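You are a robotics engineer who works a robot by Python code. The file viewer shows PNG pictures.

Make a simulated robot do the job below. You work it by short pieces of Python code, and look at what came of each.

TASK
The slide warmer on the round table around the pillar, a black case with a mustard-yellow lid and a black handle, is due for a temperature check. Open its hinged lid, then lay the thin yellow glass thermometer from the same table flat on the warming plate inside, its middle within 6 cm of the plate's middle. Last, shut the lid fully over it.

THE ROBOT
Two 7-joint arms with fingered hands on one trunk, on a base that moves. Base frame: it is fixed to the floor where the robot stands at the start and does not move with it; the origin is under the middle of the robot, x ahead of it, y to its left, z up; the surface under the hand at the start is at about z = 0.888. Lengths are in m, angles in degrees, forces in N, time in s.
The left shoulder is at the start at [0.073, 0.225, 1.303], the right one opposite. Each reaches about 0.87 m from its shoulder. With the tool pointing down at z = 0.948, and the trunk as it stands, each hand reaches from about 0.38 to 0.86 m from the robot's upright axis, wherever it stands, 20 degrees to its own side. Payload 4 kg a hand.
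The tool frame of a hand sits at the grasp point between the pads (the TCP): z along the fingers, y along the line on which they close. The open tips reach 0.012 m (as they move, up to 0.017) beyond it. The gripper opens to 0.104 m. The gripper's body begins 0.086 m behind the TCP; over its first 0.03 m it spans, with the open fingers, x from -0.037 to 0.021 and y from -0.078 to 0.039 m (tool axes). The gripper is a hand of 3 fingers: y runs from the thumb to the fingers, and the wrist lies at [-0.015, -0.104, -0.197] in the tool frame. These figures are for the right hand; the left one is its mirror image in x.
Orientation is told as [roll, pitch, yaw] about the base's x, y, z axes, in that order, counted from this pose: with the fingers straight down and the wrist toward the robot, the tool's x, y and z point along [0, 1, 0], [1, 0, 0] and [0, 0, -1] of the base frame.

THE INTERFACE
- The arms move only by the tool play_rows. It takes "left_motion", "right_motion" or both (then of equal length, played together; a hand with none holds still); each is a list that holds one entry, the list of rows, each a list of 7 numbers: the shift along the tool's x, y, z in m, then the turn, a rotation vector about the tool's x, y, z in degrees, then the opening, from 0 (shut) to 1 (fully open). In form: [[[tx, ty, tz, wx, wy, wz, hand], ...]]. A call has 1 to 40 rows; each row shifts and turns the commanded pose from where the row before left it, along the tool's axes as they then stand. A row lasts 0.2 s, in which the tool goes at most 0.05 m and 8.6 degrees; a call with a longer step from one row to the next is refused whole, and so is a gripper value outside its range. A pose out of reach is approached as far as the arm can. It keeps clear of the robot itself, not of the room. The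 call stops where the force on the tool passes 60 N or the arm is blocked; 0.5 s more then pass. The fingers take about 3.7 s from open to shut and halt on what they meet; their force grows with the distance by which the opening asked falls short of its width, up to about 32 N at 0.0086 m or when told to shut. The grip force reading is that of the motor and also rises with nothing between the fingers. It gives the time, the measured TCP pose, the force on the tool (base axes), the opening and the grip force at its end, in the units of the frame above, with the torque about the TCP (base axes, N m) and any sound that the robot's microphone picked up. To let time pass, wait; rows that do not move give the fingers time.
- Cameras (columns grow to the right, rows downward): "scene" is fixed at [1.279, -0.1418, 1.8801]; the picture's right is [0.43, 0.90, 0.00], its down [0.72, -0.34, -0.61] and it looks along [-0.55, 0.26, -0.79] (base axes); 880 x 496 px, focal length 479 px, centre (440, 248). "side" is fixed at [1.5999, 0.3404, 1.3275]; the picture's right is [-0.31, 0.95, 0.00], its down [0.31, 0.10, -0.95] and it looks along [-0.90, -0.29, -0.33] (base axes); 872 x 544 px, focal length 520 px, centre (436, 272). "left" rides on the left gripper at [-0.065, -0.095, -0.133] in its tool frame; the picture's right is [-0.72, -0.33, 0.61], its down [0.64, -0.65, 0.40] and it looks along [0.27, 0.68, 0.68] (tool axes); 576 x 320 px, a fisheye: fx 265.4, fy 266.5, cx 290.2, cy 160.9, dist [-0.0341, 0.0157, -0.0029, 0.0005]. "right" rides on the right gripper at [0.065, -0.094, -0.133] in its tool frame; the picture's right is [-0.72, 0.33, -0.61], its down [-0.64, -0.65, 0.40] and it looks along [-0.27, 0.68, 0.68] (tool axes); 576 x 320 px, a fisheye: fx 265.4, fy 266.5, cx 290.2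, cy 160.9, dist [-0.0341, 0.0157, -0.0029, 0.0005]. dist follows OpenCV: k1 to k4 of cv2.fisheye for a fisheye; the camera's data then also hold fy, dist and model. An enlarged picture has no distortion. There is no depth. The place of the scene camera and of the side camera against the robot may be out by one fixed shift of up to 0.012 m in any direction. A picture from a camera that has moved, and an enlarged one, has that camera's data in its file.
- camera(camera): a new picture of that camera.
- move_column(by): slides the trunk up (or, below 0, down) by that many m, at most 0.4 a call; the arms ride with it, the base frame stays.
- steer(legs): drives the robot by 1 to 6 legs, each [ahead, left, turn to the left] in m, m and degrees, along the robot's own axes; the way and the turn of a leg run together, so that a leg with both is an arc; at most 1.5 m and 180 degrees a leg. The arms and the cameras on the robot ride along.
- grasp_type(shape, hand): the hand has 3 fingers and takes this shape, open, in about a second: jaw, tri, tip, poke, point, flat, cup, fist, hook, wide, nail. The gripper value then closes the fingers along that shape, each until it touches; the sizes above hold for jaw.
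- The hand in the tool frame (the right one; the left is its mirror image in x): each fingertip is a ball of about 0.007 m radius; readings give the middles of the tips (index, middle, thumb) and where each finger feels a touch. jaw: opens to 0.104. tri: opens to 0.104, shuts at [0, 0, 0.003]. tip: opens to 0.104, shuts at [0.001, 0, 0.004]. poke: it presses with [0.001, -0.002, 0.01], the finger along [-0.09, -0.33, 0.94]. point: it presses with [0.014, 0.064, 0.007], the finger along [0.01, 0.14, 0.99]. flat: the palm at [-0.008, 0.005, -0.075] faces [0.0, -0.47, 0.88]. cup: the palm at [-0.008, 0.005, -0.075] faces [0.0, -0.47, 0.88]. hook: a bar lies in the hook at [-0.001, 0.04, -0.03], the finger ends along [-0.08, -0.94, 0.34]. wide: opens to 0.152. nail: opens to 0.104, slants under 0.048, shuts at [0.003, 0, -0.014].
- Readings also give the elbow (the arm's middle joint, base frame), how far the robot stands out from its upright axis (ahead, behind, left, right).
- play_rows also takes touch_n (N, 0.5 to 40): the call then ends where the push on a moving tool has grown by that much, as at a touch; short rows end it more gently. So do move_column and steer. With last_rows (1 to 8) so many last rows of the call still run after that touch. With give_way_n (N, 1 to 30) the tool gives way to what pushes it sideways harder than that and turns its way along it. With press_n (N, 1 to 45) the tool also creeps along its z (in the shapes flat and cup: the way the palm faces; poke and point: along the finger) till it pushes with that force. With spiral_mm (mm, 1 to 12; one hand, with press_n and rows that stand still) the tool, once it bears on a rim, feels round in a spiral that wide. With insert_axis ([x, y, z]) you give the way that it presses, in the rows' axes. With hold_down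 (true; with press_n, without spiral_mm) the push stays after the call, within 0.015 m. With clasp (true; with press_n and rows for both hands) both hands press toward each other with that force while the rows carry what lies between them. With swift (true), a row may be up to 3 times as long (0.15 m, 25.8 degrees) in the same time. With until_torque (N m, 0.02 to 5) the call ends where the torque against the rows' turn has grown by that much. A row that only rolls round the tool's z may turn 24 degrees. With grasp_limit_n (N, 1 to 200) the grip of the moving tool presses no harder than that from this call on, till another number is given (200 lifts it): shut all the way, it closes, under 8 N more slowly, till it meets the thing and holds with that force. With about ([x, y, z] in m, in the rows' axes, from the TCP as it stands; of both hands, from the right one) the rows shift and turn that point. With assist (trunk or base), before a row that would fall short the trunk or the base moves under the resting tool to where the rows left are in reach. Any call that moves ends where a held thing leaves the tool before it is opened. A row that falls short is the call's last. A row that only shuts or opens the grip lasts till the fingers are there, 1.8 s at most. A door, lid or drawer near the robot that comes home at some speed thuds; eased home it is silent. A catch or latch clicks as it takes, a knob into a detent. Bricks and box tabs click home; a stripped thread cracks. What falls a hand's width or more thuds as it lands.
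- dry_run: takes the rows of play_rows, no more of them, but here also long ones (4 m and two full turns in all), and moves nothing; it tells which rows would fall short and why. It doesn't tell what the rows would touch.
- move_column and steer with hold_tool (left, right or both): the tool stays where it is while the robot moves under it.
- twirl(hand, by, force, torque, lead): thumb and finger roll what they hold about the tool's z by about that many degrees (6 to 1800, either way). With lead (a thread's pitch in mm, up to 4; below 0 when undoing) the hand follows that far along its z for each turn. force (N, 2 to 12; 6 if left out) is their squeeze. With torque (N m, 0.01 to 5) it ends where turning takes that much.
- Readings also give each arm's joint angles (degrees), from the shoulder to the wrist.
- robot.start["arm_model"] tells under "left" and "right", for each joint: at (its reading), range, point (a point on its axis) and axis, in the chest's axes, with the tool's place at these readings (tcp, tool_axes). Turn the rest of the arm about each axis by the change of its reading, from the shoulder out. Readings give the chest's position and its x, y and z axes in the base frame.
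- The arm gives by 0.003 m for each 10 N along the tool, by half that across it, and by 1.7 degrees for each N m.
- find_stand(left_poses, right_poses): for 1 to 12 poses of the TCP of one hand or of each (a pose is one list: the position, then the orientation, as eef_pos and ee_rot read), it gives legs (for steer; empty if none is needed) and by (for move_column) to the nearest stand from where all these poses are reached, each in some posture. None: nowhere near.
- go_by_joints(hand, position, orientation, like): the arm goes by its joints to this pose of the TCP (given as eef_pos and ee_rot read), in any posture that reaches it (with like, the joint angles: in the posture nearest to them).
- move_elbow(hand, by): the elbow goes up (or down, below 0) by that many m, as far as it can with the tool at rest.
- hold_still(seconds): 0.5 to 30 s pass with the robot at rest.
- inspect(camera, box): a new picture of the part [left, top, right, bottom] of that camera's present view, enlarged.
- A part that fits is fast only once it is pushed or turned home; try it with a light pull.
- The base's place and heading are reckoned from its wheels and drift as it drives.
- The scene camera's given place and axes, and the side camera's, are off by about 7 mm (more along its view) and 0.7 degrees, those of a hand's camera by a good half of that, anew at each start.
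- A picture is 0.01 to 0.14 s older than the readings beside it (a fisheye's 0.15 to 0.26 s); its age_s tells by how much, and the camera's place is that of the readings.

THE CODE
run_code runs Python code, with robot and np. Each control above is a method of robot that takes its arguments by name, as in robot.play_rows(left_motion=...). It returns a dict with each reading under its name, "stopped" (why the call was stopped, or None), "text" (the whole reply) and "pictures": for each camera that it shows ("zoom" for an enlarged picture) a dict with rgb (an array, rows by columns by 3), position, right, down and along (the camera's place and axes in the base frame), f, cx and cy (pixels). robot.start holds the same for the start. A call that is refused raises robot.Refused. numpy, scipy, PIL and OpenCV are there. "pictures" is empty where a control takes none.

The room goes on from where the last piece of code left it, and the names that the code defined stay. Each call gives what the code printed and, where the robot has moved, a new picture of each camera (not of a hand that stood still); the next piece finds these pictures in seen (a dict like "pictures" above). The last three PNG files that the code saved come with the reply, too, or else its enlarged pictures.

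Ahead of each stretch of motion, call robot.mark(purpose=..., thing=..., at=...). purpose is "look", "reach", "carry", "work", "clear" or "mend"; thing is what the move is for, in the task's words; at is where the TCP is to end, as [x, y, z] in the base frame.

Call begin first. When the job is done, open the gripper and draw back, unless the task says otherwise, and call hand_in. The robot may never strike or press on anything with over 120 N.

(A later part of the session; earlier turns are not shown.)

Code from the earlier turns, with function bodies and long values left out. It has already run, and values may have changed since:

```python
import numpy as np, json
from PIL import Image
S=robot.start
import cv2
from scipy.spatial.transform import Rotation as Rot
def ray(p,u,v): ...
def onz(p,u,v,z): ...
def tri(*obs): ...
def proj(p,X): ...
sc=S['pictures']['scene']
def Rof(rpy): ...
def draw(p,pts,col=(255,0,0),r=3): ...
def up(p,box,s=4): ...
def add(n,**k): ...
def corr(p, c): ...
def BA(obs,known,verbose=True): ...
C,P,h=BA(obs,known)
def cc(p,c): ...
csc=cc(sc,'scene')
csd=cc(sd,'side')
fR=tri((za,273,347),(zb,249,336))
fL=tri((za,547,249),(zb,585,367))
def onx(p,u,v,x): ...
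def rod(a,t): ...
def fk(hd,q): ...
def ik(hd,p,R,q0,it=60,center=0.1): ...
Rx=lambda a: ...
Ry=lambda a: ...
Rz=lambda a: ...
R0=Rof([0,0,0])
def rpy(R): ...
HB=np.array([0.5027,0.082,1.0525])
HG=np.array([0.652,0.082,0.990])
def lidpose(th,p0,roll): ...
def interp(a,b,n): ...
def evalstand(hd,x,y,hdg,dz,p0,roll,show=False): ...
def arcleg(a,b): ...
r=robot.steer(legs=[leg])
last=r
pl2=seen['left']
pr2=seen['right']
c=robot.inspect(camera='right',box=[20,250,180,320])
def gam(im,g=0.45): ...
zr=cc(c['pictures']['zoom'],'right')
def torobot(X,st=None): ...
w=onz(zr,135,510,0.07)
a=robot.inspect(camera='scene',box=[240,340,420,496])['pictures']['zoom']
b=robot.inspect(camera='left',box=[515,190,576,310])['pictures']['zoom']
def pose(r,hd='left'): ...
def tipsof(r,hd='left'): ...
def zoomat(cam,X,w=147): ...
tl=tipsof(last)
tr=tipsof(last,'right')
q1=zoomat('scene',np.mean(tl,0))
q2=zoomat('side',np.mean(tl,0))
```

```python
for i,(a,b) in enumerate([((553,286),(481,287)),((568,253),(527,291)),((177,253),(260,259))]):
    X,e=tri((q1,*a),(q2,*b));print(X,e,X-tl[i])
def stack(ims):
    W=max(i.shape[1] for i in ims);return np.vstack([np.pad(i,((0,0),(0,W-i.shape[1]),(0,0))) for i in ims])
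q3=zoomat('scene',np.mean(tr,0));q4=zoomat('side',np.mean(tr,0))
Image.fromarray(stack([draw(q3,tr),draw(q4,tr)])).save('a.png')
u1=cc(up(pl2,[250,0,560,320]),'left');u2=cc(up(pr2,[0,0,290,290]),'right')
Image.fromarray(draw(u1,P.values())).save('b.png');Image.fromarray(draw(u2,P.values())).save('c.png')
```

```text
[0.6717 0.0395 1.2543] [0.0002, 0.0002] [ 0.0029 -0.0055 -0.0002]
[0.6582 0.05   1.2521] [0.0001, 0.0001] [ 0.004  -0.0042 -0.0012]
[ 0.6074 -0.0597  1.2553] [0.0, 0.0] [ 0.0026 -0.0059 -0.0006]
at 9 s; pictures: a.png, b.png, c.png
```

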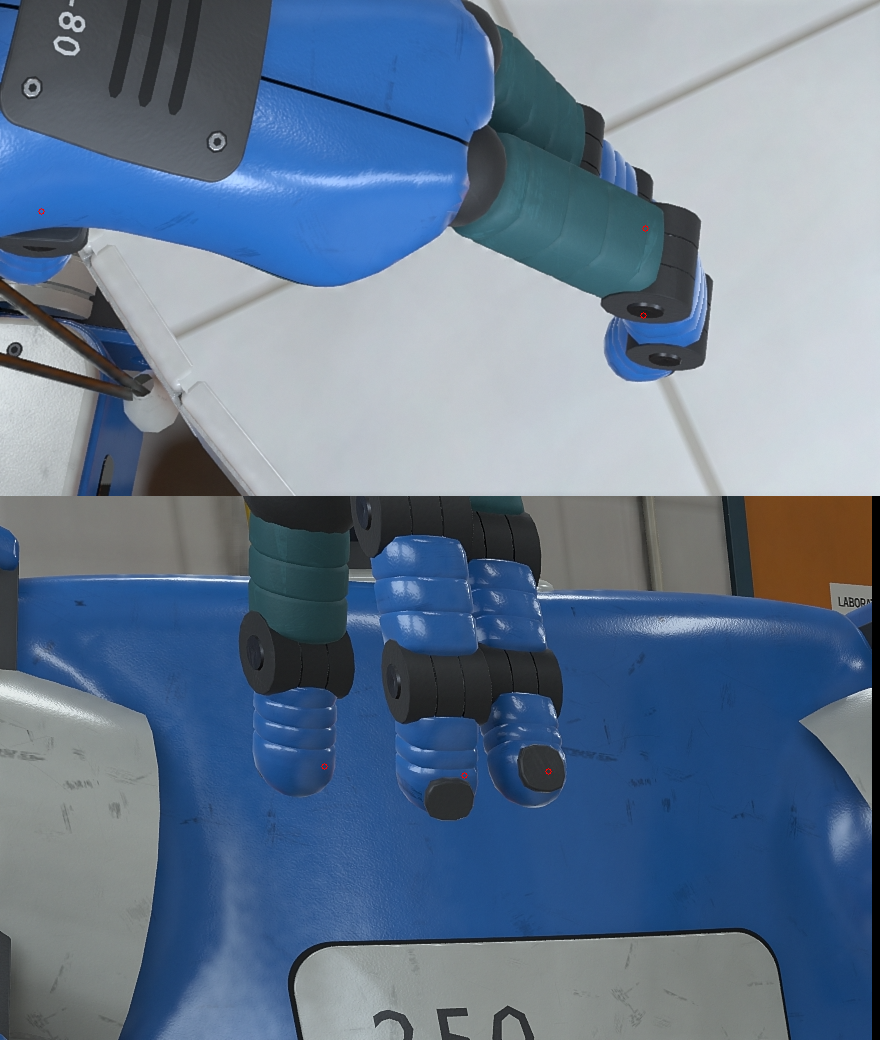

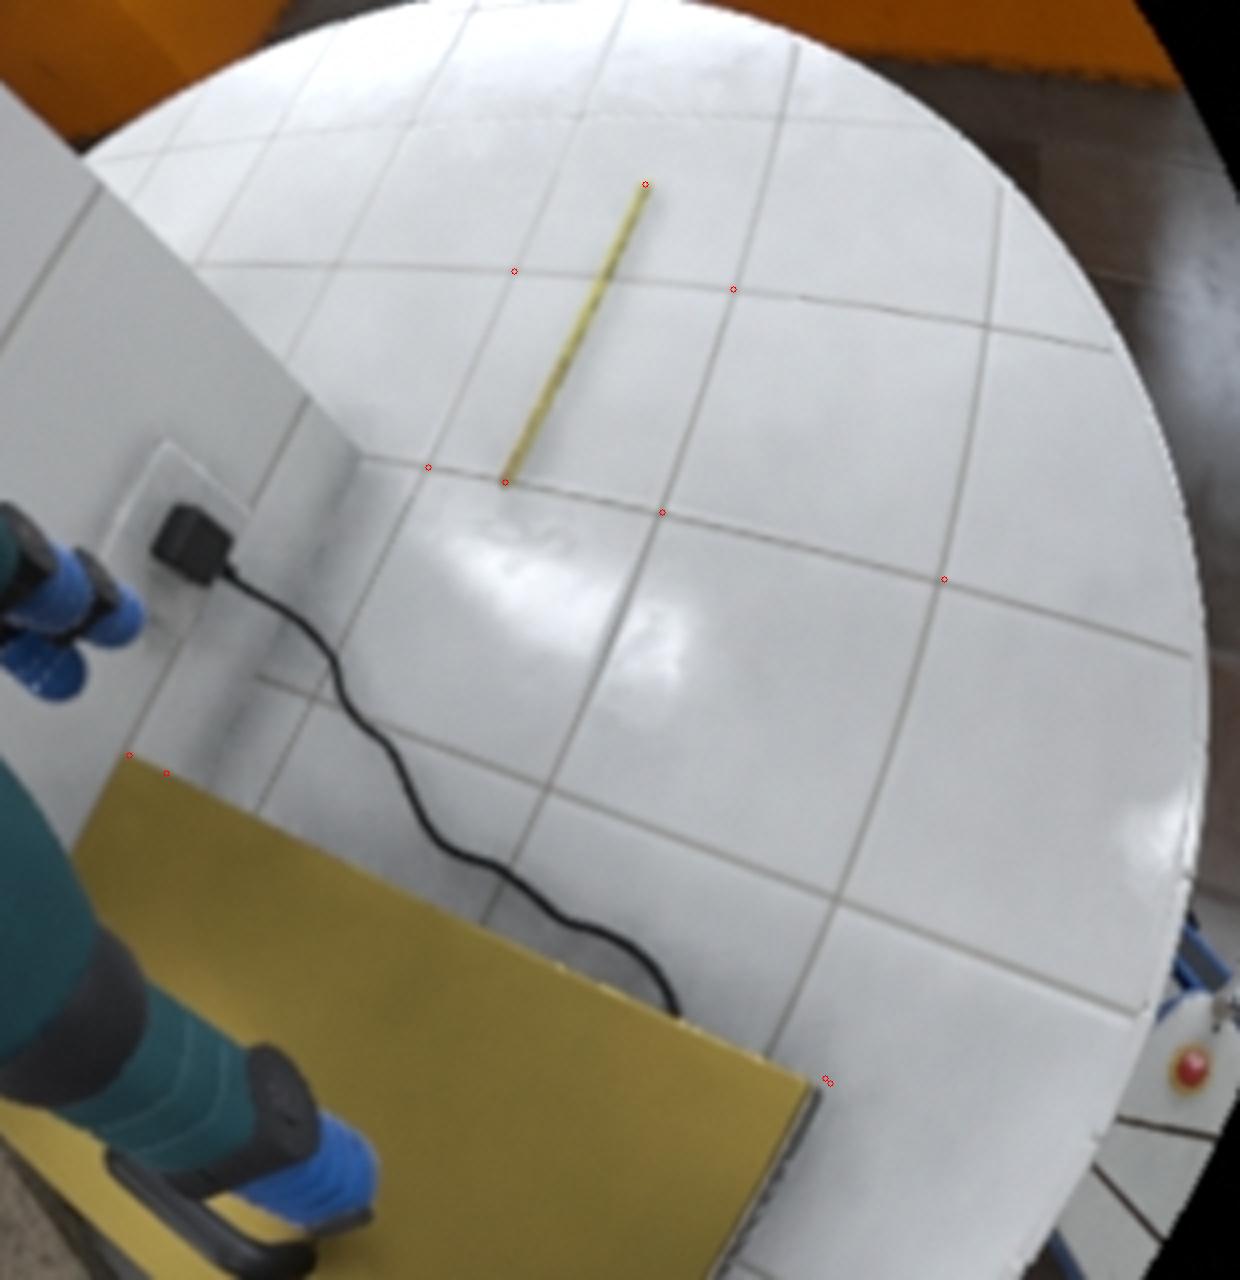

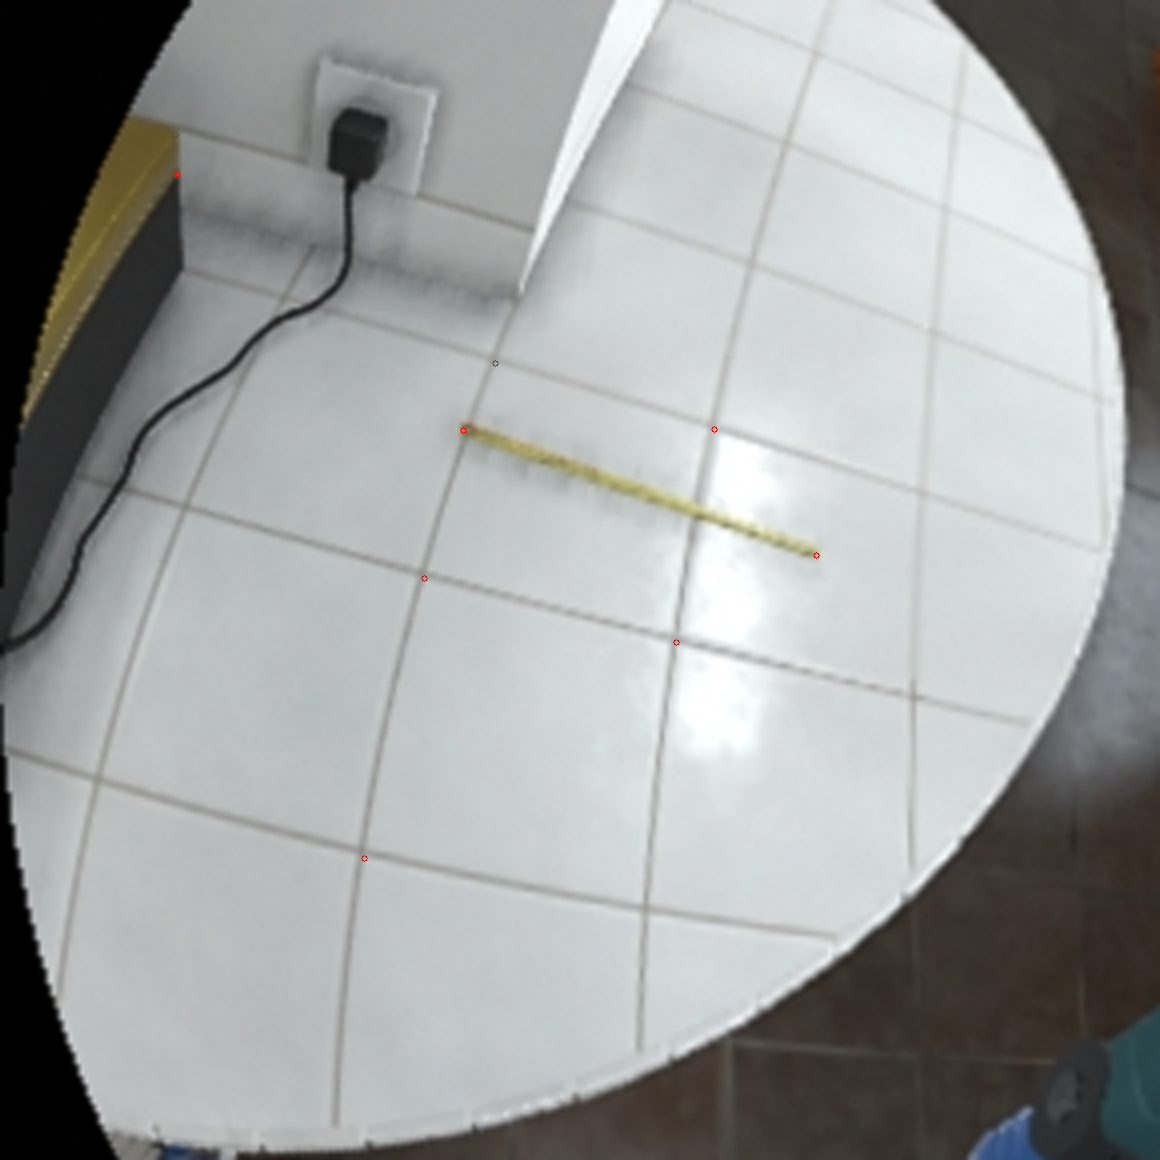

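```python
D=np.array([0.003,-0.005,-0.0005])   # true - reading
def torows(start,poses,ops):
    p,R=start;rows=[]
    if np.isscalar(ops):ops=[ops]*len(poses)
    for (p2,R2),o in zip(poses,ops):
        rows.append([float(v) for v in np.r_[R.T@(p2-p),np.degrees(Rot.from_matrix(R.T@R2).as_rotvec()),o]]);p,R=p2,R2
    return rows
def slerp(Ra,Rb,s): return Rot.from_rotvec(Rot.from_matrix(Rb@Ra.T).as_rotvec()*s).as_matrix()@Ra
def bez(pts,s):
    pts=[np.array(p,float) for p in pts]
    while len(pts)>1: pts=[a+(b-a)*s for a,b in zip(pts,pts[1:])]
    return pts[0]
def timed(fn,v=0.035,w=7.5,ramp=2):
    ss=np.linspace(0,1,301);ps=[fn(s) for s in ss]
    c=np.r_[0,np.cumsum([max(np.linalg.norm(b[0]-a[0])/v,np.degrees(Rot.from_matrix(b[1]@a[1].T).magnitude())/w,1e-9) for a,b in zip(ps,ps[1:])])]
    n=1
    while True:
        sp=np.array([min(1,(k+1)/(ramp+1),(n-k)/(ramp+1)) for k in range(n)])
        if sp.sum()>=c[-1]:break
        n+=1
    s=np.interp(np.cumsum(sp)/sp.sum()*c[-1],c,ss)
    return [fn(x) for x in s],s
def brief(r):
    for k in ['clock','left_eef_pos','left_ee_rot','left_wrist_force','left_torque','left_opening','left_grasp_force','left_fingertips','left_joint angles','left_elbow','chest position','stopped']:print(k,r.get(k))
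    for l in r['text'].split('\n'):
        if l.split(':')[0] not in S:print('>>',l)
G0=lidpose(0,-35,15);G0=(G0[0]-D,G0[1])
st=pose(last);pre=G0[0]-0.035*G0[1][:,2]
fn=lambda s:(bez([st[0],pre-0.10*G0[1][:,2],pre],s),slerp(st[1],G0[1],min(1,s/0.85)))
ps,s=timed(fn);rows=torows(st,ps,np.interp(np.arange(1,len(ps)+1),[0,len(ps)-2],[1,0.40]));print(len(rows))
d=robot.dry_run(left_motion=[rows]);print(d['text'])
if d['text'].startswith('every row'):
    robot.mark(purpose='reach',thing='handle of the slide warmer lid',at=[float(v) for v in G0[0]])
    last=robot.play_rows(left_motion=[rows]);cmd=ps[-1];brief(last);print(cmd[0],rpy(cmd[1]))
    tl=[t+D for t in tipsof(last)]
    q1=zoomat('scene',HB+[0,0,0.02]);q2=zoomat('side',HB+[0,0,0.02])
    Image.fromarray(draw(q1,tl)).save('a.png');Image.fromarray(draw(q2,tl)).save('b.png')
```

```text
12
every row is in reach
left fingertips at the last pose, as now bent (base frame): [[0.531, 0.071, 1.111], [0.53, 0.088, 1.114], [0.433, 0.077, 1.046]]
clock 12.6
left_eef_pos [0.4808, 0.0769, 1.0822]
left_ee_rot [15.1, -35.0, -0.1]
left_wrist_force [-0.7, -0.2, 0.5]
left_torque [0.02, 0.0, -0.02]
left_opening 0.0424
left_grasp_force 0.1
left_fingertips [[-0.0061, 0.0283, 0.0038], [0.0114, 0.0282, 0.0037], [0.0008, -0.0285, 0.0034]]
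left_joint angles [-11.0, 31.6, 51.0, 105.6, 106.0, -94.3, -72.7]
left_elbow [0.3374, -0.2439, 1.0435]
chest position [0.6792, -0.4749, 1.303]
stopped None
>> left joints allow a turn about the tool's z of: [120.0, -210.0]
>> stops so far: 1
[0.4803 0.0779 1.0807] [ 15. -35.  -0.]
at 13 s; pictures: scene, left, side, a.png, b.png
```

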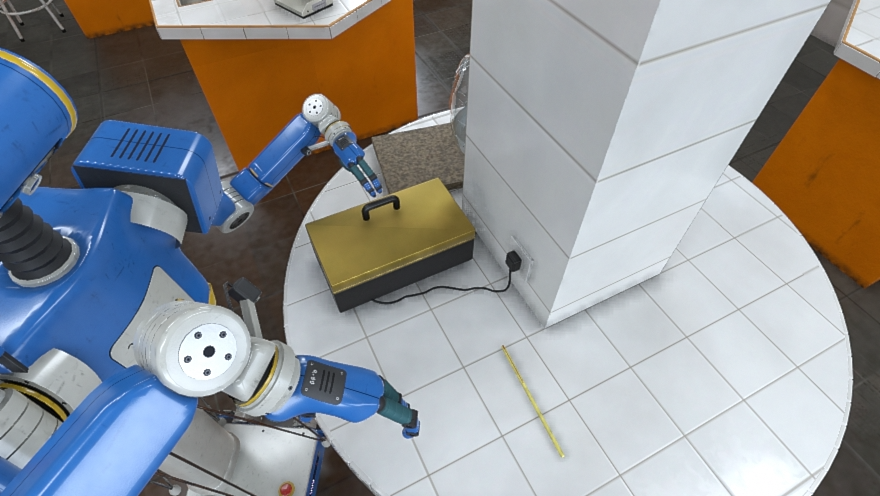

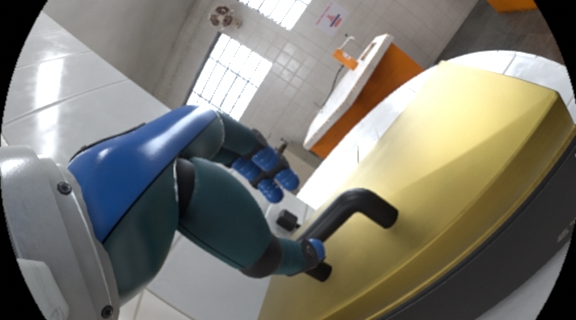

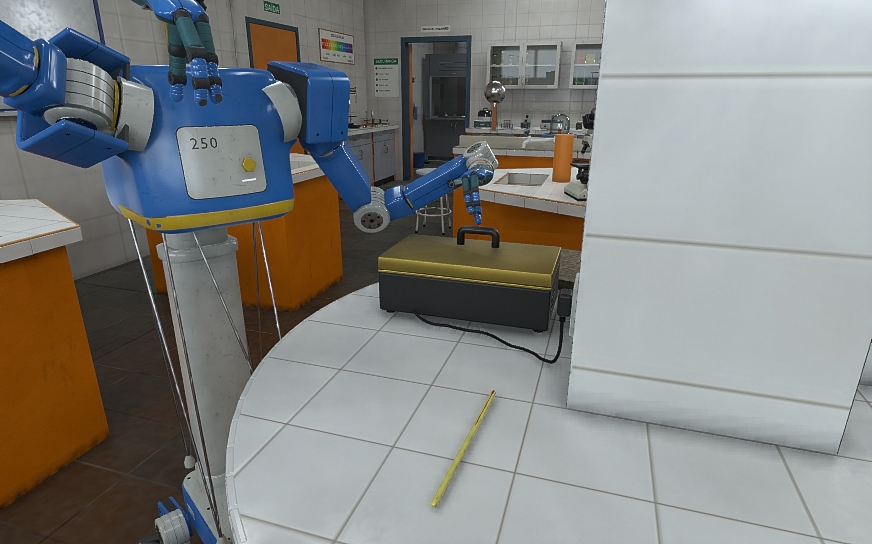

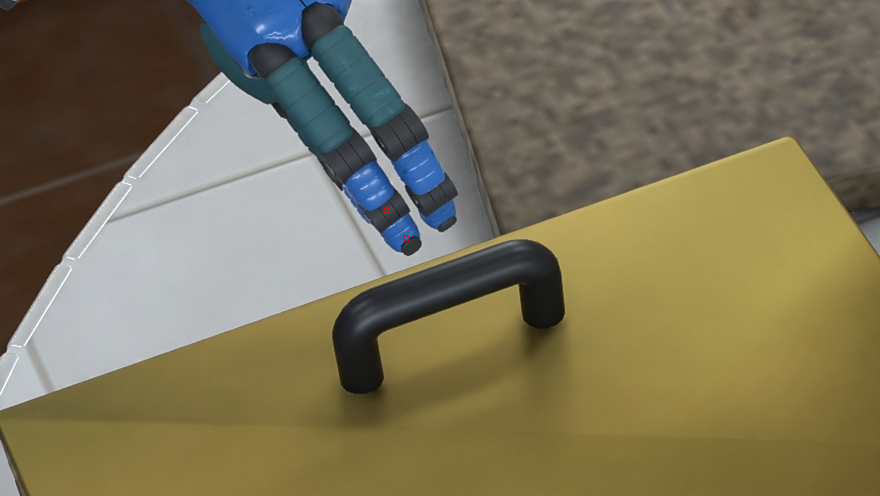

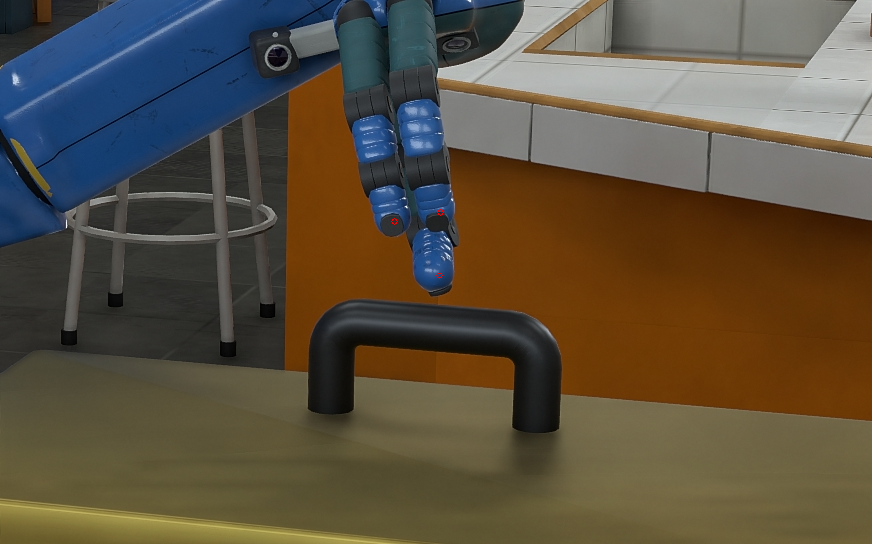

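```python
pl3=cc(seen['left'],'left')
u=up(pl3,[220,120,440,310],5)
pts=[HB-D+[0,dy,0] for dy in(-0.03,-0.015,0,0.015,0.03)]+[fR[0]-D,fL[0]-D]+tipsof(last)
Image.fromarray(draw(u,pts)).save('a.png')
def lidcmd(th,dep=0.0015,hg=None):
    hg=HG if hg is None else hg
    R=Ry(th-35)@Rx(15)@R0
    return hg+Ry(th)@(HB-hg)-D+dep*R[:,2],R
ps=[lidcmd(t) for t in range(0,121,5)]
print(robot.dry_run(left_motion=[torows(cmd,ps,0.2)])['text'])
```

```text
every row is in reach
left fingertips at the last pose, as now bent (base frame): [[0.773, 0.08, 1.061], [0.778, 0.097, 1.061], [0.771, 0.086, 1.118]]
at 13 s; pictures: scene, side, a.png
```

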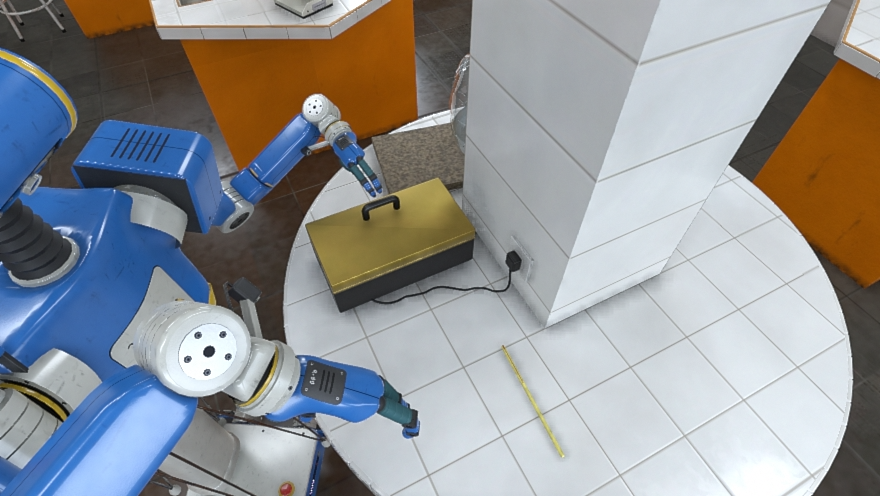

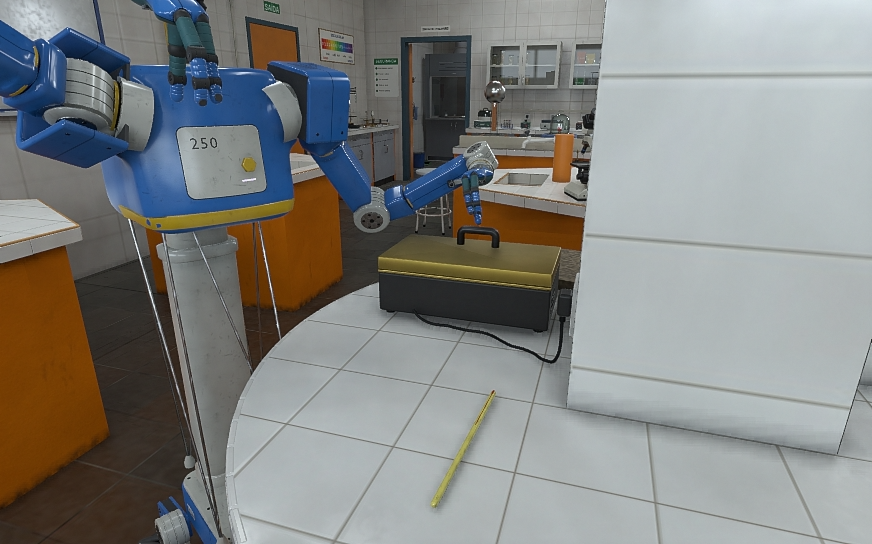

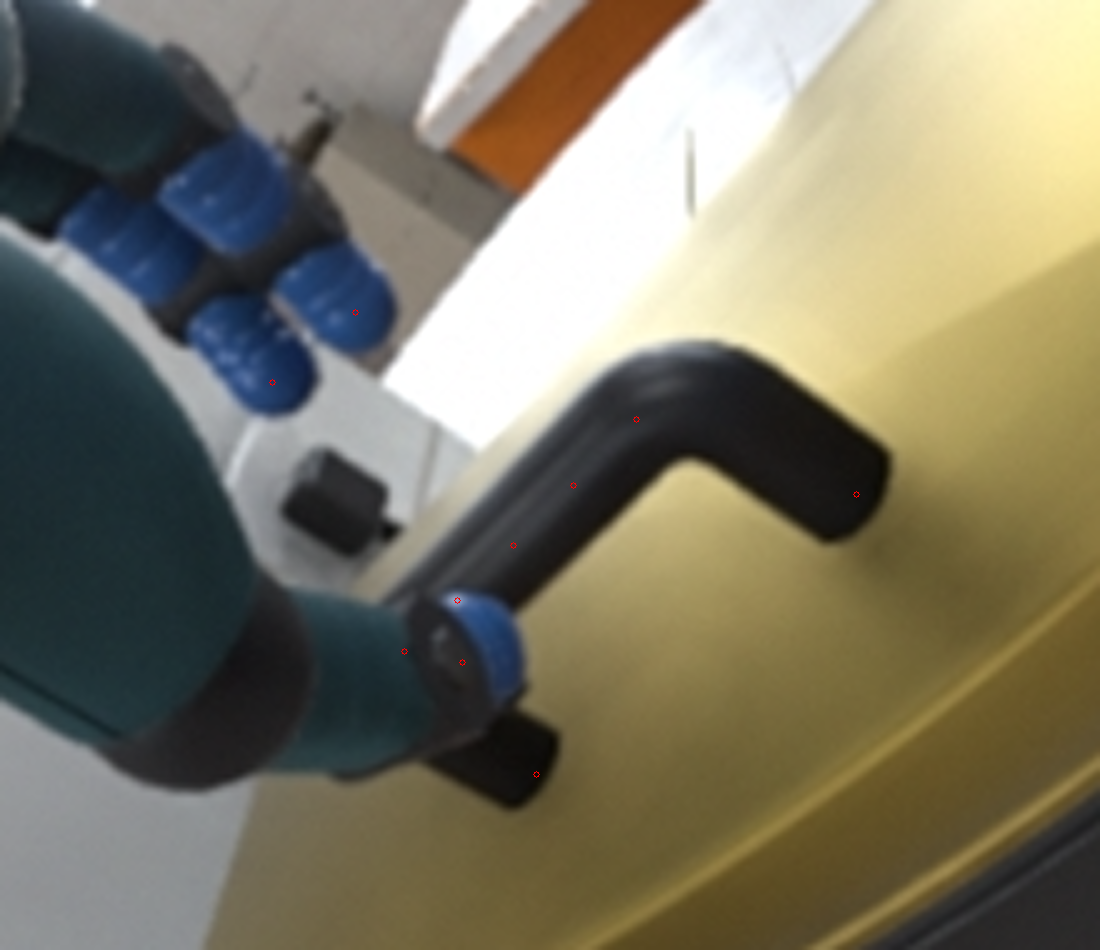

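```python
g=lidcmd(0,0.002)
ps=[(cmd[0]+(g[0]-cmd[0])*s,g[1]) for s in(0.3,0.65,0.9,1,1,1)]
rows=torows(cmd,ps,[0.38,0.35,0.32,0.30,0.0,0.0])
last=robot.play_rows(left_motion=[rows],grasp_limit_n=25);cmd=ps[-1];brief(last);print(cmd[0])
q1=zoomat('scene',HB+[0,0,0.02]);q2=zoomat('side',HB+[0,0,0.02])
```

```text
clock 15.4
left_eef_pos [0.5014, 0.084, 1.051]
left_ee_rot [15.1, -34.8, -0.2]
left_wrist_force [0.9, -3.2, 0.4]
left_torque [0.03, 0.09, -0.14]
left_opening 0.01
left_grasp_force 24.4
left_fingertips [[-0.0022, 0.0104, 0.0045], [0.0123, 0.0114, 0.0039], [0.0016, -0.0155, 0.0028]]
left_joint angles [-9.9, 28.8, 47.0, 104.2, 102.4, -92.3, -76.2]
left_elbow [0.3528, -0.246, 1.0343]
chest position [0.6807, -0.4773, 1.3012]
stopped None
>> left_mean force: [1.64, -1.03, 0.05]
>> left_touch: [[-0.0003, 0.0059, 0.0017], [0.0118, 0.0071, 0.0033], [0.0006, -0.0109, 0.002]]
>> right_mean force: [0.31, 0.15, 0.4]
>> left joints allow a turn about the tool's z of: [120.0, -150.0]
>> stops so far: 1
[0.5008 0.0875 1.0514]
at 15 s; pictures: scene, left, side, 043_zoom.png, 044_zoom.png
```

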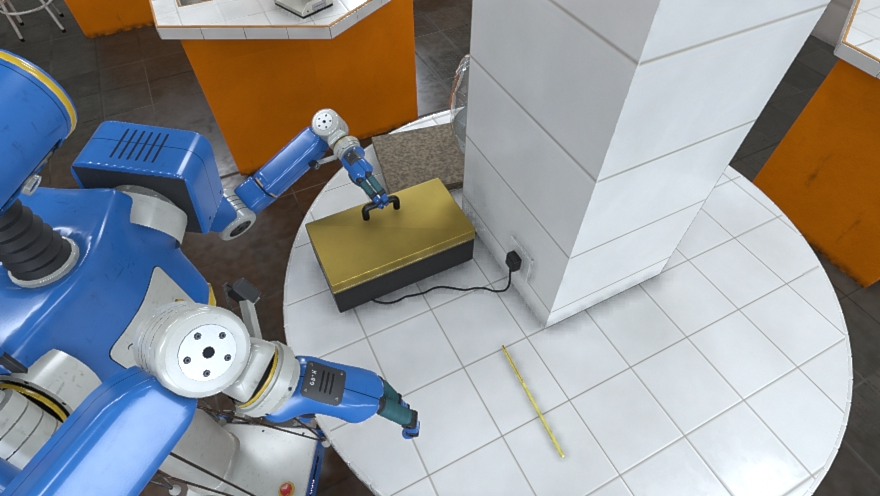

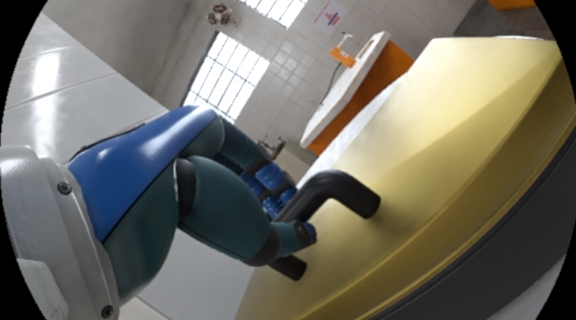

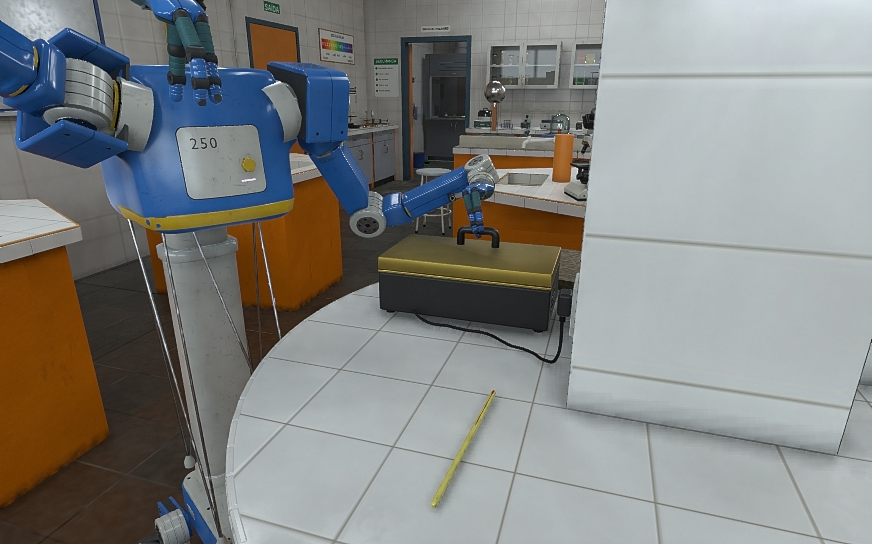

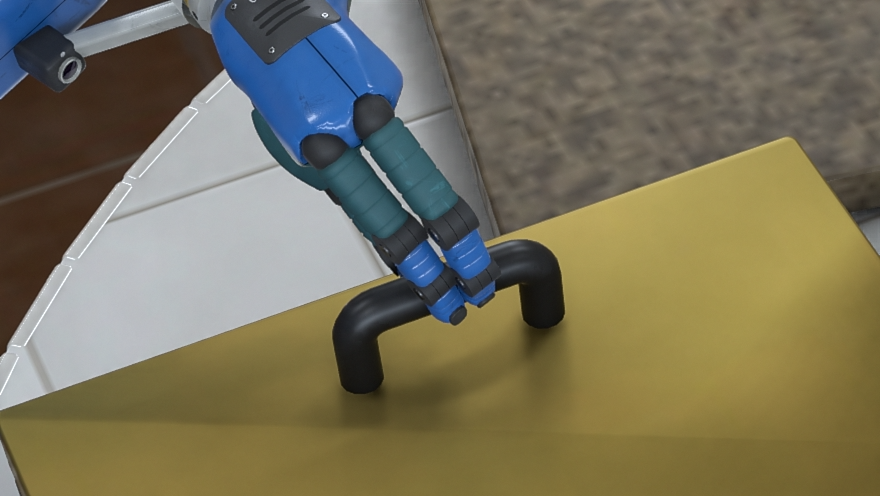

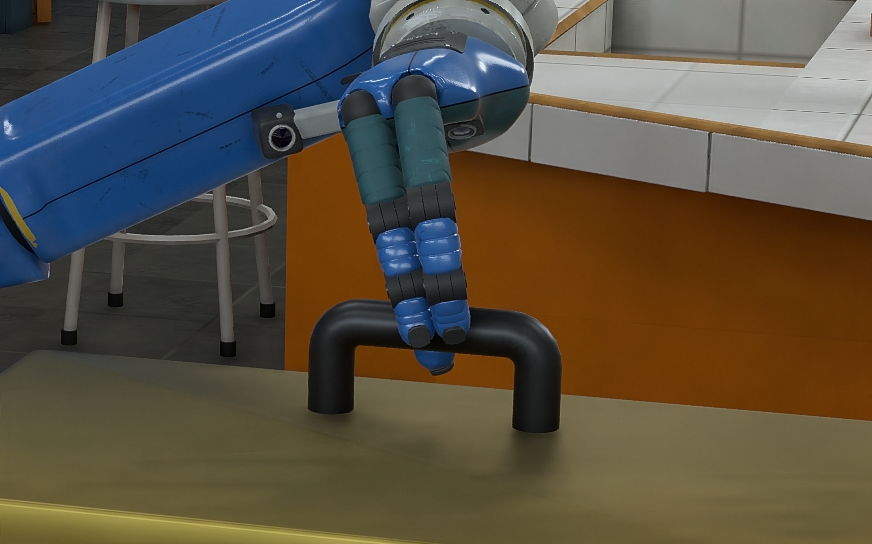

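```python
def lidgo(ths,**k):
    global cmd,last
    ps=[lidcmd(t,0.002) for t in ths]
    last=robot.play_rows(left_motion=[torows(cmd,ps,0.0)],**k);cmd=ps[-1];brief(last)
    th=rpy_pitch(last)+35
    rad=Ry(th)@(HB-HG);rad/=np.linalg.norm(rad);tan=np.cross([0,1,0],rad);F=np.array(last['left_wrist_force'])
    print('cmd',cmd[0],'angle',th,'F radial',F@rad,'F tang',F@tan)
def rpy_pitch(r):
    y=pose(r)[1][:,1];return np.degrees(np.arctan2(-y[2],y[0]))
robot.mark(purpose='work',thing='hinged lid of the slide warmer',at=[float(v) for v in lidcmd(105)[0]])
lidgo([2,6,12,18,24,30,36,40])
a=robot.inspect(camera='side',box=[340,120,620,340])['pictures']['zoom']
```

```text
clock 17.3
left_eef_pos [0.5731, 0.0859, 1.1324]
left_ee_rot [14.8, 5.1, -0.2]
left_wrist_force [-3.4, -1.7, -4.3]
left_torque [-0.01, 0.03, 0.06]
left_opening 0.0093
left_grasp_force 25.4
left_fingertips [[-0.0028, 0.0097, 0.0039], [0.0102, 0.0113, 0.0033], [0.0016, -0.0155, 0.0028]]
left_joint angles [3.7, 55.4, 25.6, 124.3, 81.5, -97.6, -39.8]
left_elbow [0.3095, -0.131, 1.1349]
chest position [0.6789, -0.4736, 1.3022]
stopped None
>> left_touch: [[-0.0027, 0.0061, 0.0023], [0.0108, 0.0067, 0.0023], [0.0008, -0.0106, 0.0024]]
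>> left joints allow a turn about the tool's z of: [170.0, -60.0]
>> stops so far: 1
cmd [0.5746 0.0875 1.1324] angle 40.100030907273165 F radial -2.2716812791147447 F tang -4.9889341713556
at 17 s; pictures: scene, left, side, 047_zoom.png
```

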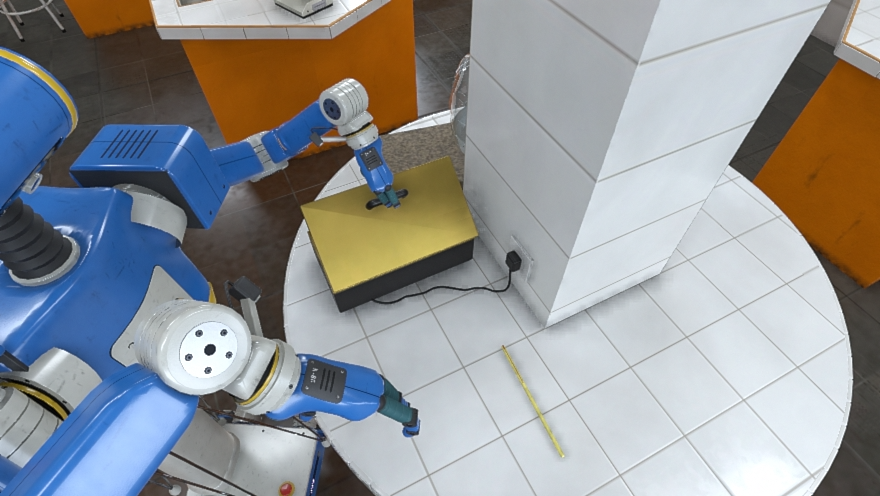

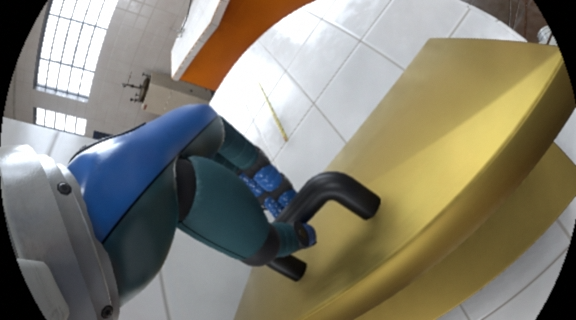

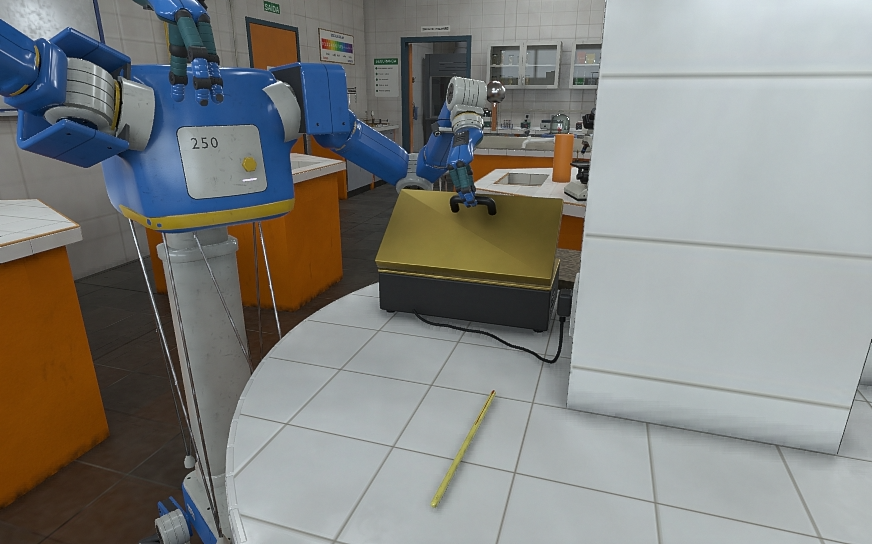

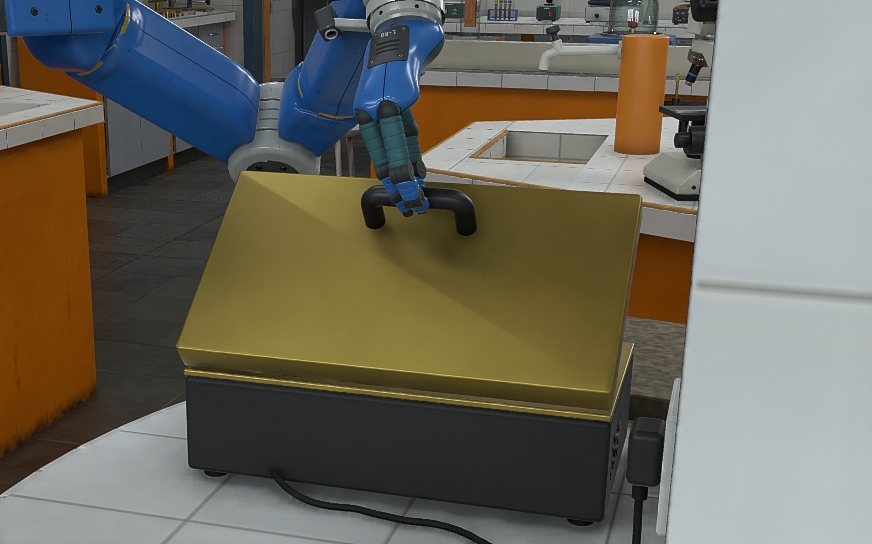

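```python
a=cc(a,'side')
def ony(p,u,v,y):
    o,d=ray(p,u,v); return o+d*(y-o[1])/d[1]
for n,uv in [('FR',(242,172)),('FL',(641,196)),('BR',(177,346)),('BL',(612,391))]:
    X=HG+Ry(40)@(P[n]-HG);print(n,proj(a,X),uv)
lidgo([43,49,55,61,67,72,75])
a=cc(robot.inspect(camera='side',box=[300,60,640,340])['pictures']['zoom'],'side')
Image.fromarray(draw(a,[HG+Ry(75)@(P[n]-HG) for n in('FR','FL','BR','BL')])).save('a.png')
```

```text
FR [239.2738 170.9364] (242, 172)
FL [640.2407 193.8675] (641, 196)
BR [175.6535 351.757 ] (177, 346)
BL [609.9712 396.1157] (612, 391)
clock 19.2
left_eef_pos [0.6716, 0.0855, 1.1528]
left_ee_rot [15.3, 39.9, 0.3]
left_wrist_force [-2.5, 1.9, 0.4]
left_torque [0.06, 0.02, 0.0]
left_opening 0.0089
left_grasp_force 25.0
left_fingertips [[-0.0073, 0.0089, 0.0041], [0.0102, 0.0113, 0.0033], [-0.0013, -0.0145, 0.003]]
left_joint angles [54.0, 66.5, -35.7, 116.7, 76.6, -108.7, -15.1]
left_elbow [0.4089, 0.0056, 1.2747]
chest position [0.679, -0.4751, 1.3017]
stopped None
>> left_touch: [[-0.0068, 0.0066, 0.0016], [0.0101, 0.0069, 0.0035], [0.0005, -0.0113, 0.0021]]
>> left joints allow a turn about the tool's z of: [170.0, -170.0]
>> stops so far: 1
cmd [0.6695 0.0875 1.1494] angle 74.90038649494656 F radial 0.06515797960025645 F tang -2.5309591932100397
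at 19 s; pictures: scene, left, side, a.png
```

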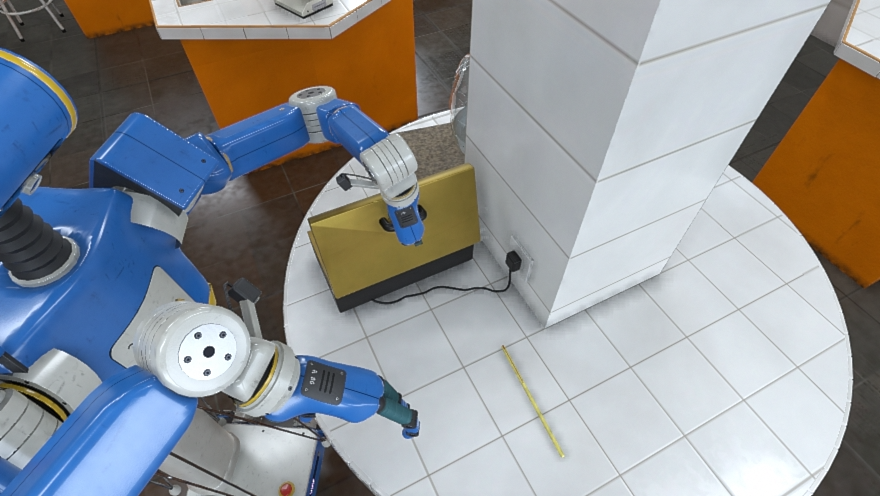

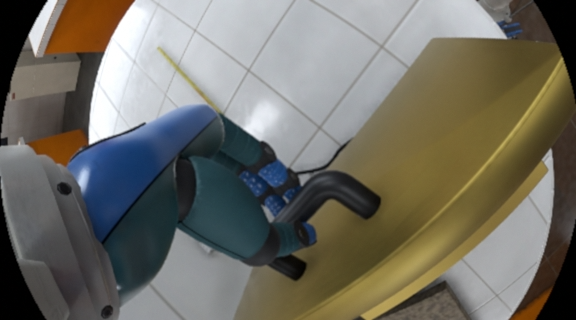

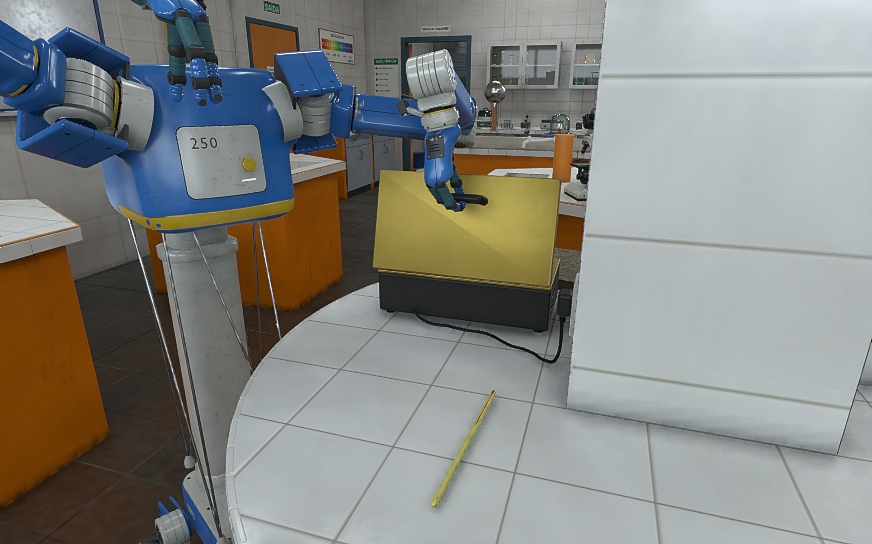

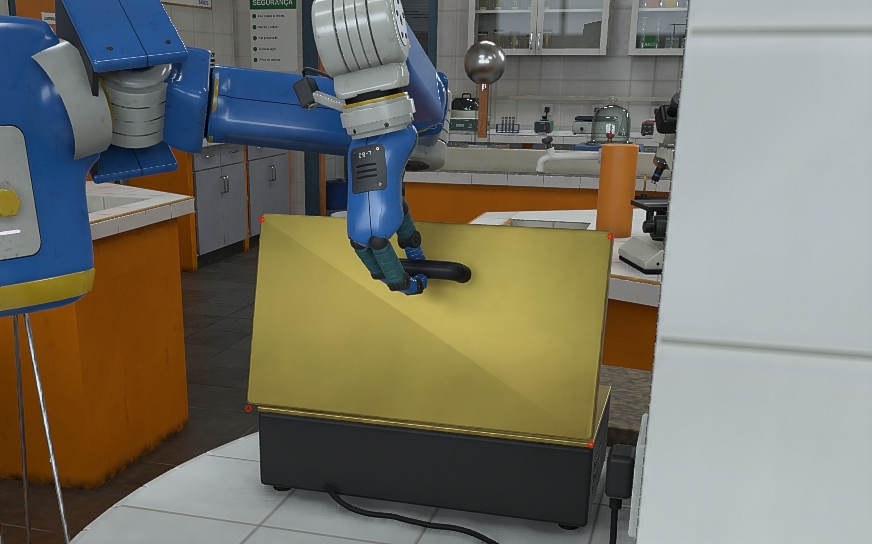

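```python
ths=list(np.linspace(75,93,11)[1:])+list(np.arange(94,121,1.0))
lidgo(ths,touch_n=3)
a=cc(robot.inspect(camera='side',box=[300,60,640,340])['pictures']['zoom'],'side')
b=cc(robot.inspect(camera='scene',box=[280,150,540,330])['pictures']['zoom'],'scene')
```

```text
clock 20.5
left_eef_pos [0.6808, 0.0841, 1.1506]
left_ee_rot [15.2, 44.6, -0.1]
left_wrist_force [1.1, -2.4, -2.4]
left_torque [-0.05, 0.01, -0.09]
left_opening 0.0089
left_grasp_force 25.2
left_fingertips [[-0.0054, 0.0099, 0.0043], [0.01, 0.0119, 0.0042], [0.0021, -0.0142, 0.0018]]
left_joint angles [59.5, 64.5, -42.8, 114.5, 76.5, -110.5, -13.9]
left_elbow [0.4308, 0.0112, 1.2861]
chest position [0.6819, -0.4754, 1.3039]
stopped stopped in row 4 (left hand): the force on the tool changed by as much as was asked; the commanded pose now lies on the row's line, as far along as the tool got
>> left_touch: [[-0.0053, 0.0069, 0.0024], [0.0107, 0.0084, 0.0038], [0.0011, -0.0094, 0.0012]]
>> left joints allow a turn about the tool's z of: [160.0, -170.0]
>> stops so far: 1
>> stopped in row 4 (left hand): the force on the tool changed by as much as was asked; the commanded pose now lies on the row's line, as far along as the tool got
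cmd [0.7759 0.0875 1.0884] angle 79.60004362900072 F radial -2.1101546974674115 F tang 1.5865834843323618
at 21 s; pictures: scene, left, side, 053_zoom.png, 054_zoom.png
```

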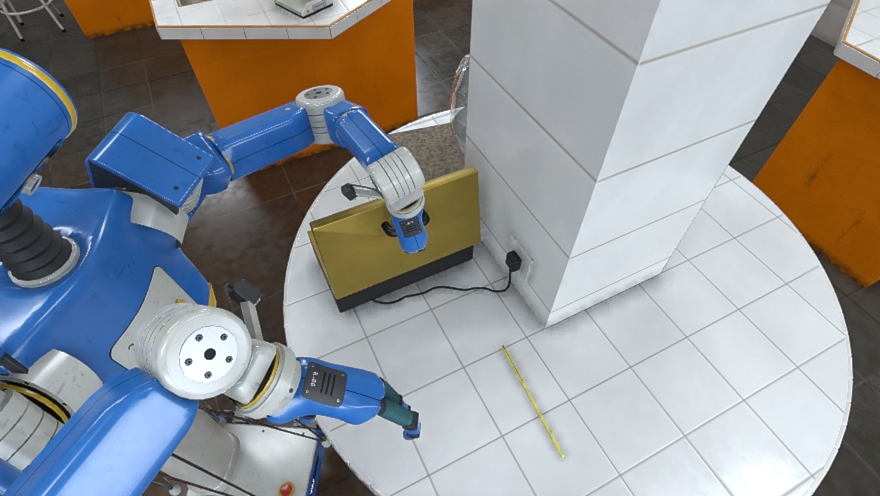

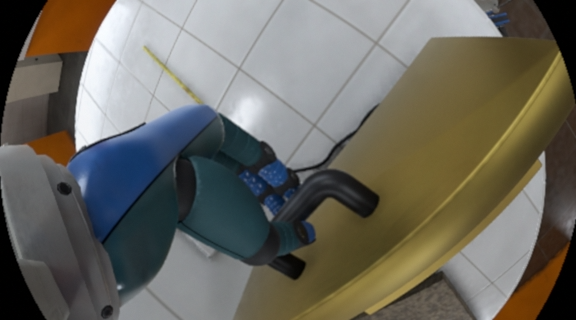

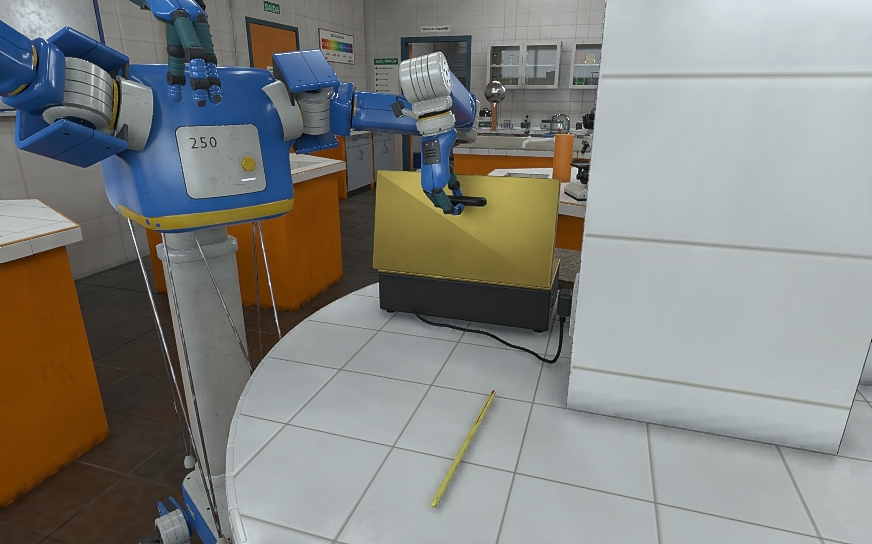

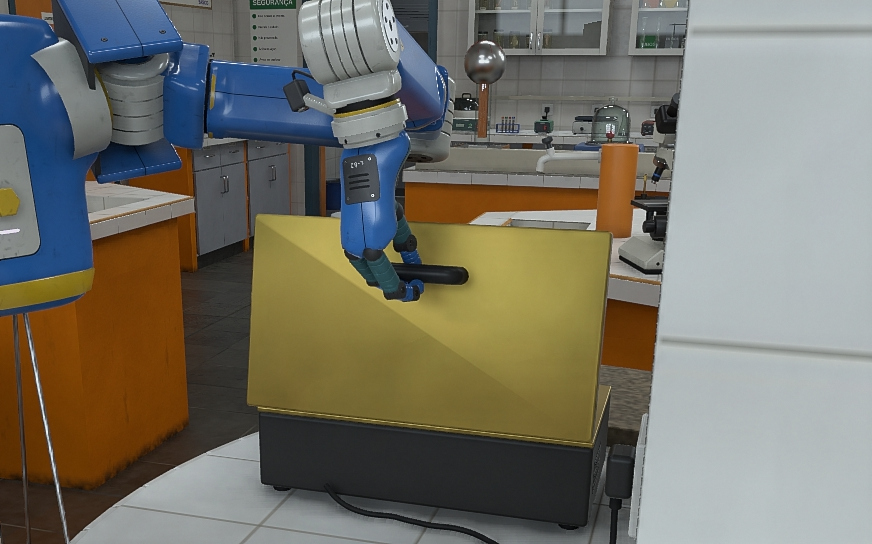

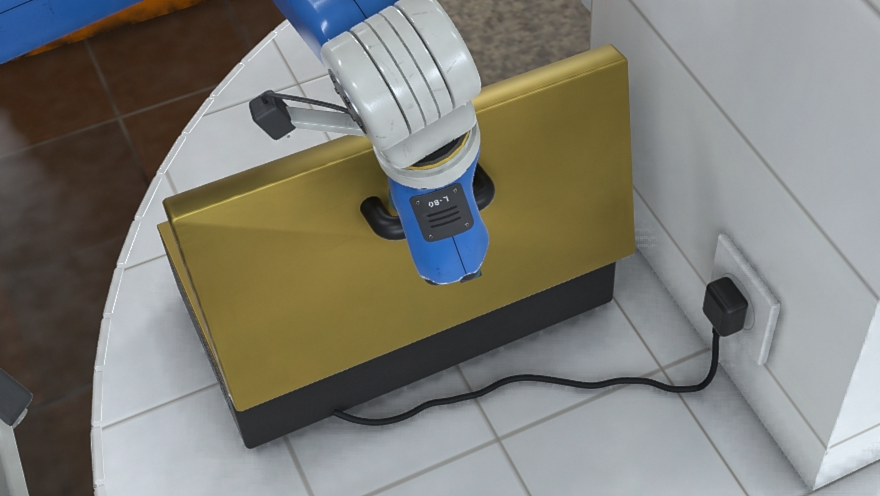

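```python
cmd=lidcmd(79.7,0.002)
ths=list(np.linspace(79.7,94,11)[1:])+list(np.arange(95,121,1.0))
lidgo(ths,touch_n=7)
a=cc(robot.inspect(camera='side',box=[300,60,640,340])['pictures']['zoom'],'side')
b=cc(robot.inspect(camera='scene',box=[280,150,540,330])['pictures']['zoom'],'scene')
```

```text
clock 23.4
left_eef_pos [0.7143, 0.0858, 1.1324]
left_ee_rot [14.4, 60.6, -0.2]
left_wrist_force [-1.7, 0.4, -12.2]
left_torque [0.09, 0.15, 0.05]
left_opening 0.0038
left_grasp_force 24.7
left_fingertips [[-0.0073, 0.0063, 0.0033], [0.0116, 0.0044, 0.0029], [-0.0008, -0.0031, 0.0004]]
left_joint angles [80.2, 56.5, -72.6, 102.8, 81.6, -110.1, -10.2]
left_elbow [0.5136, 0.0301, 1.3343]
chest position [0.6796, -0.4725, 1.2996]
stopped stopped in row 12 (left hand): the force on the tool changed by as much as was asked; the commanded pose now lies on the row's line, as far along as the tool got
>> left_touch: [[-0.0084, 0.0119, -0.0138], [0.013, 0.0079, -0.0049], [-0.0012, -0.0034, -0.0088]]
>> left joints allow a turn about the tool's z of: [90.0, -150.0]
>> stops so far: 1
>> stopped in row 12 (left hand): the force on the tool changed by as much as was asked; the commanded pose now lies on the row's line, as far along as the tool got
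cmd [0.7759 0.0875 1.0884] angle 95.60014928929402 F radial -11.546626883151154 F tang 4.2901524007068845
at 23 s; pictures: scene, left, side, 057_zoom.png, 058_zoom.png
```

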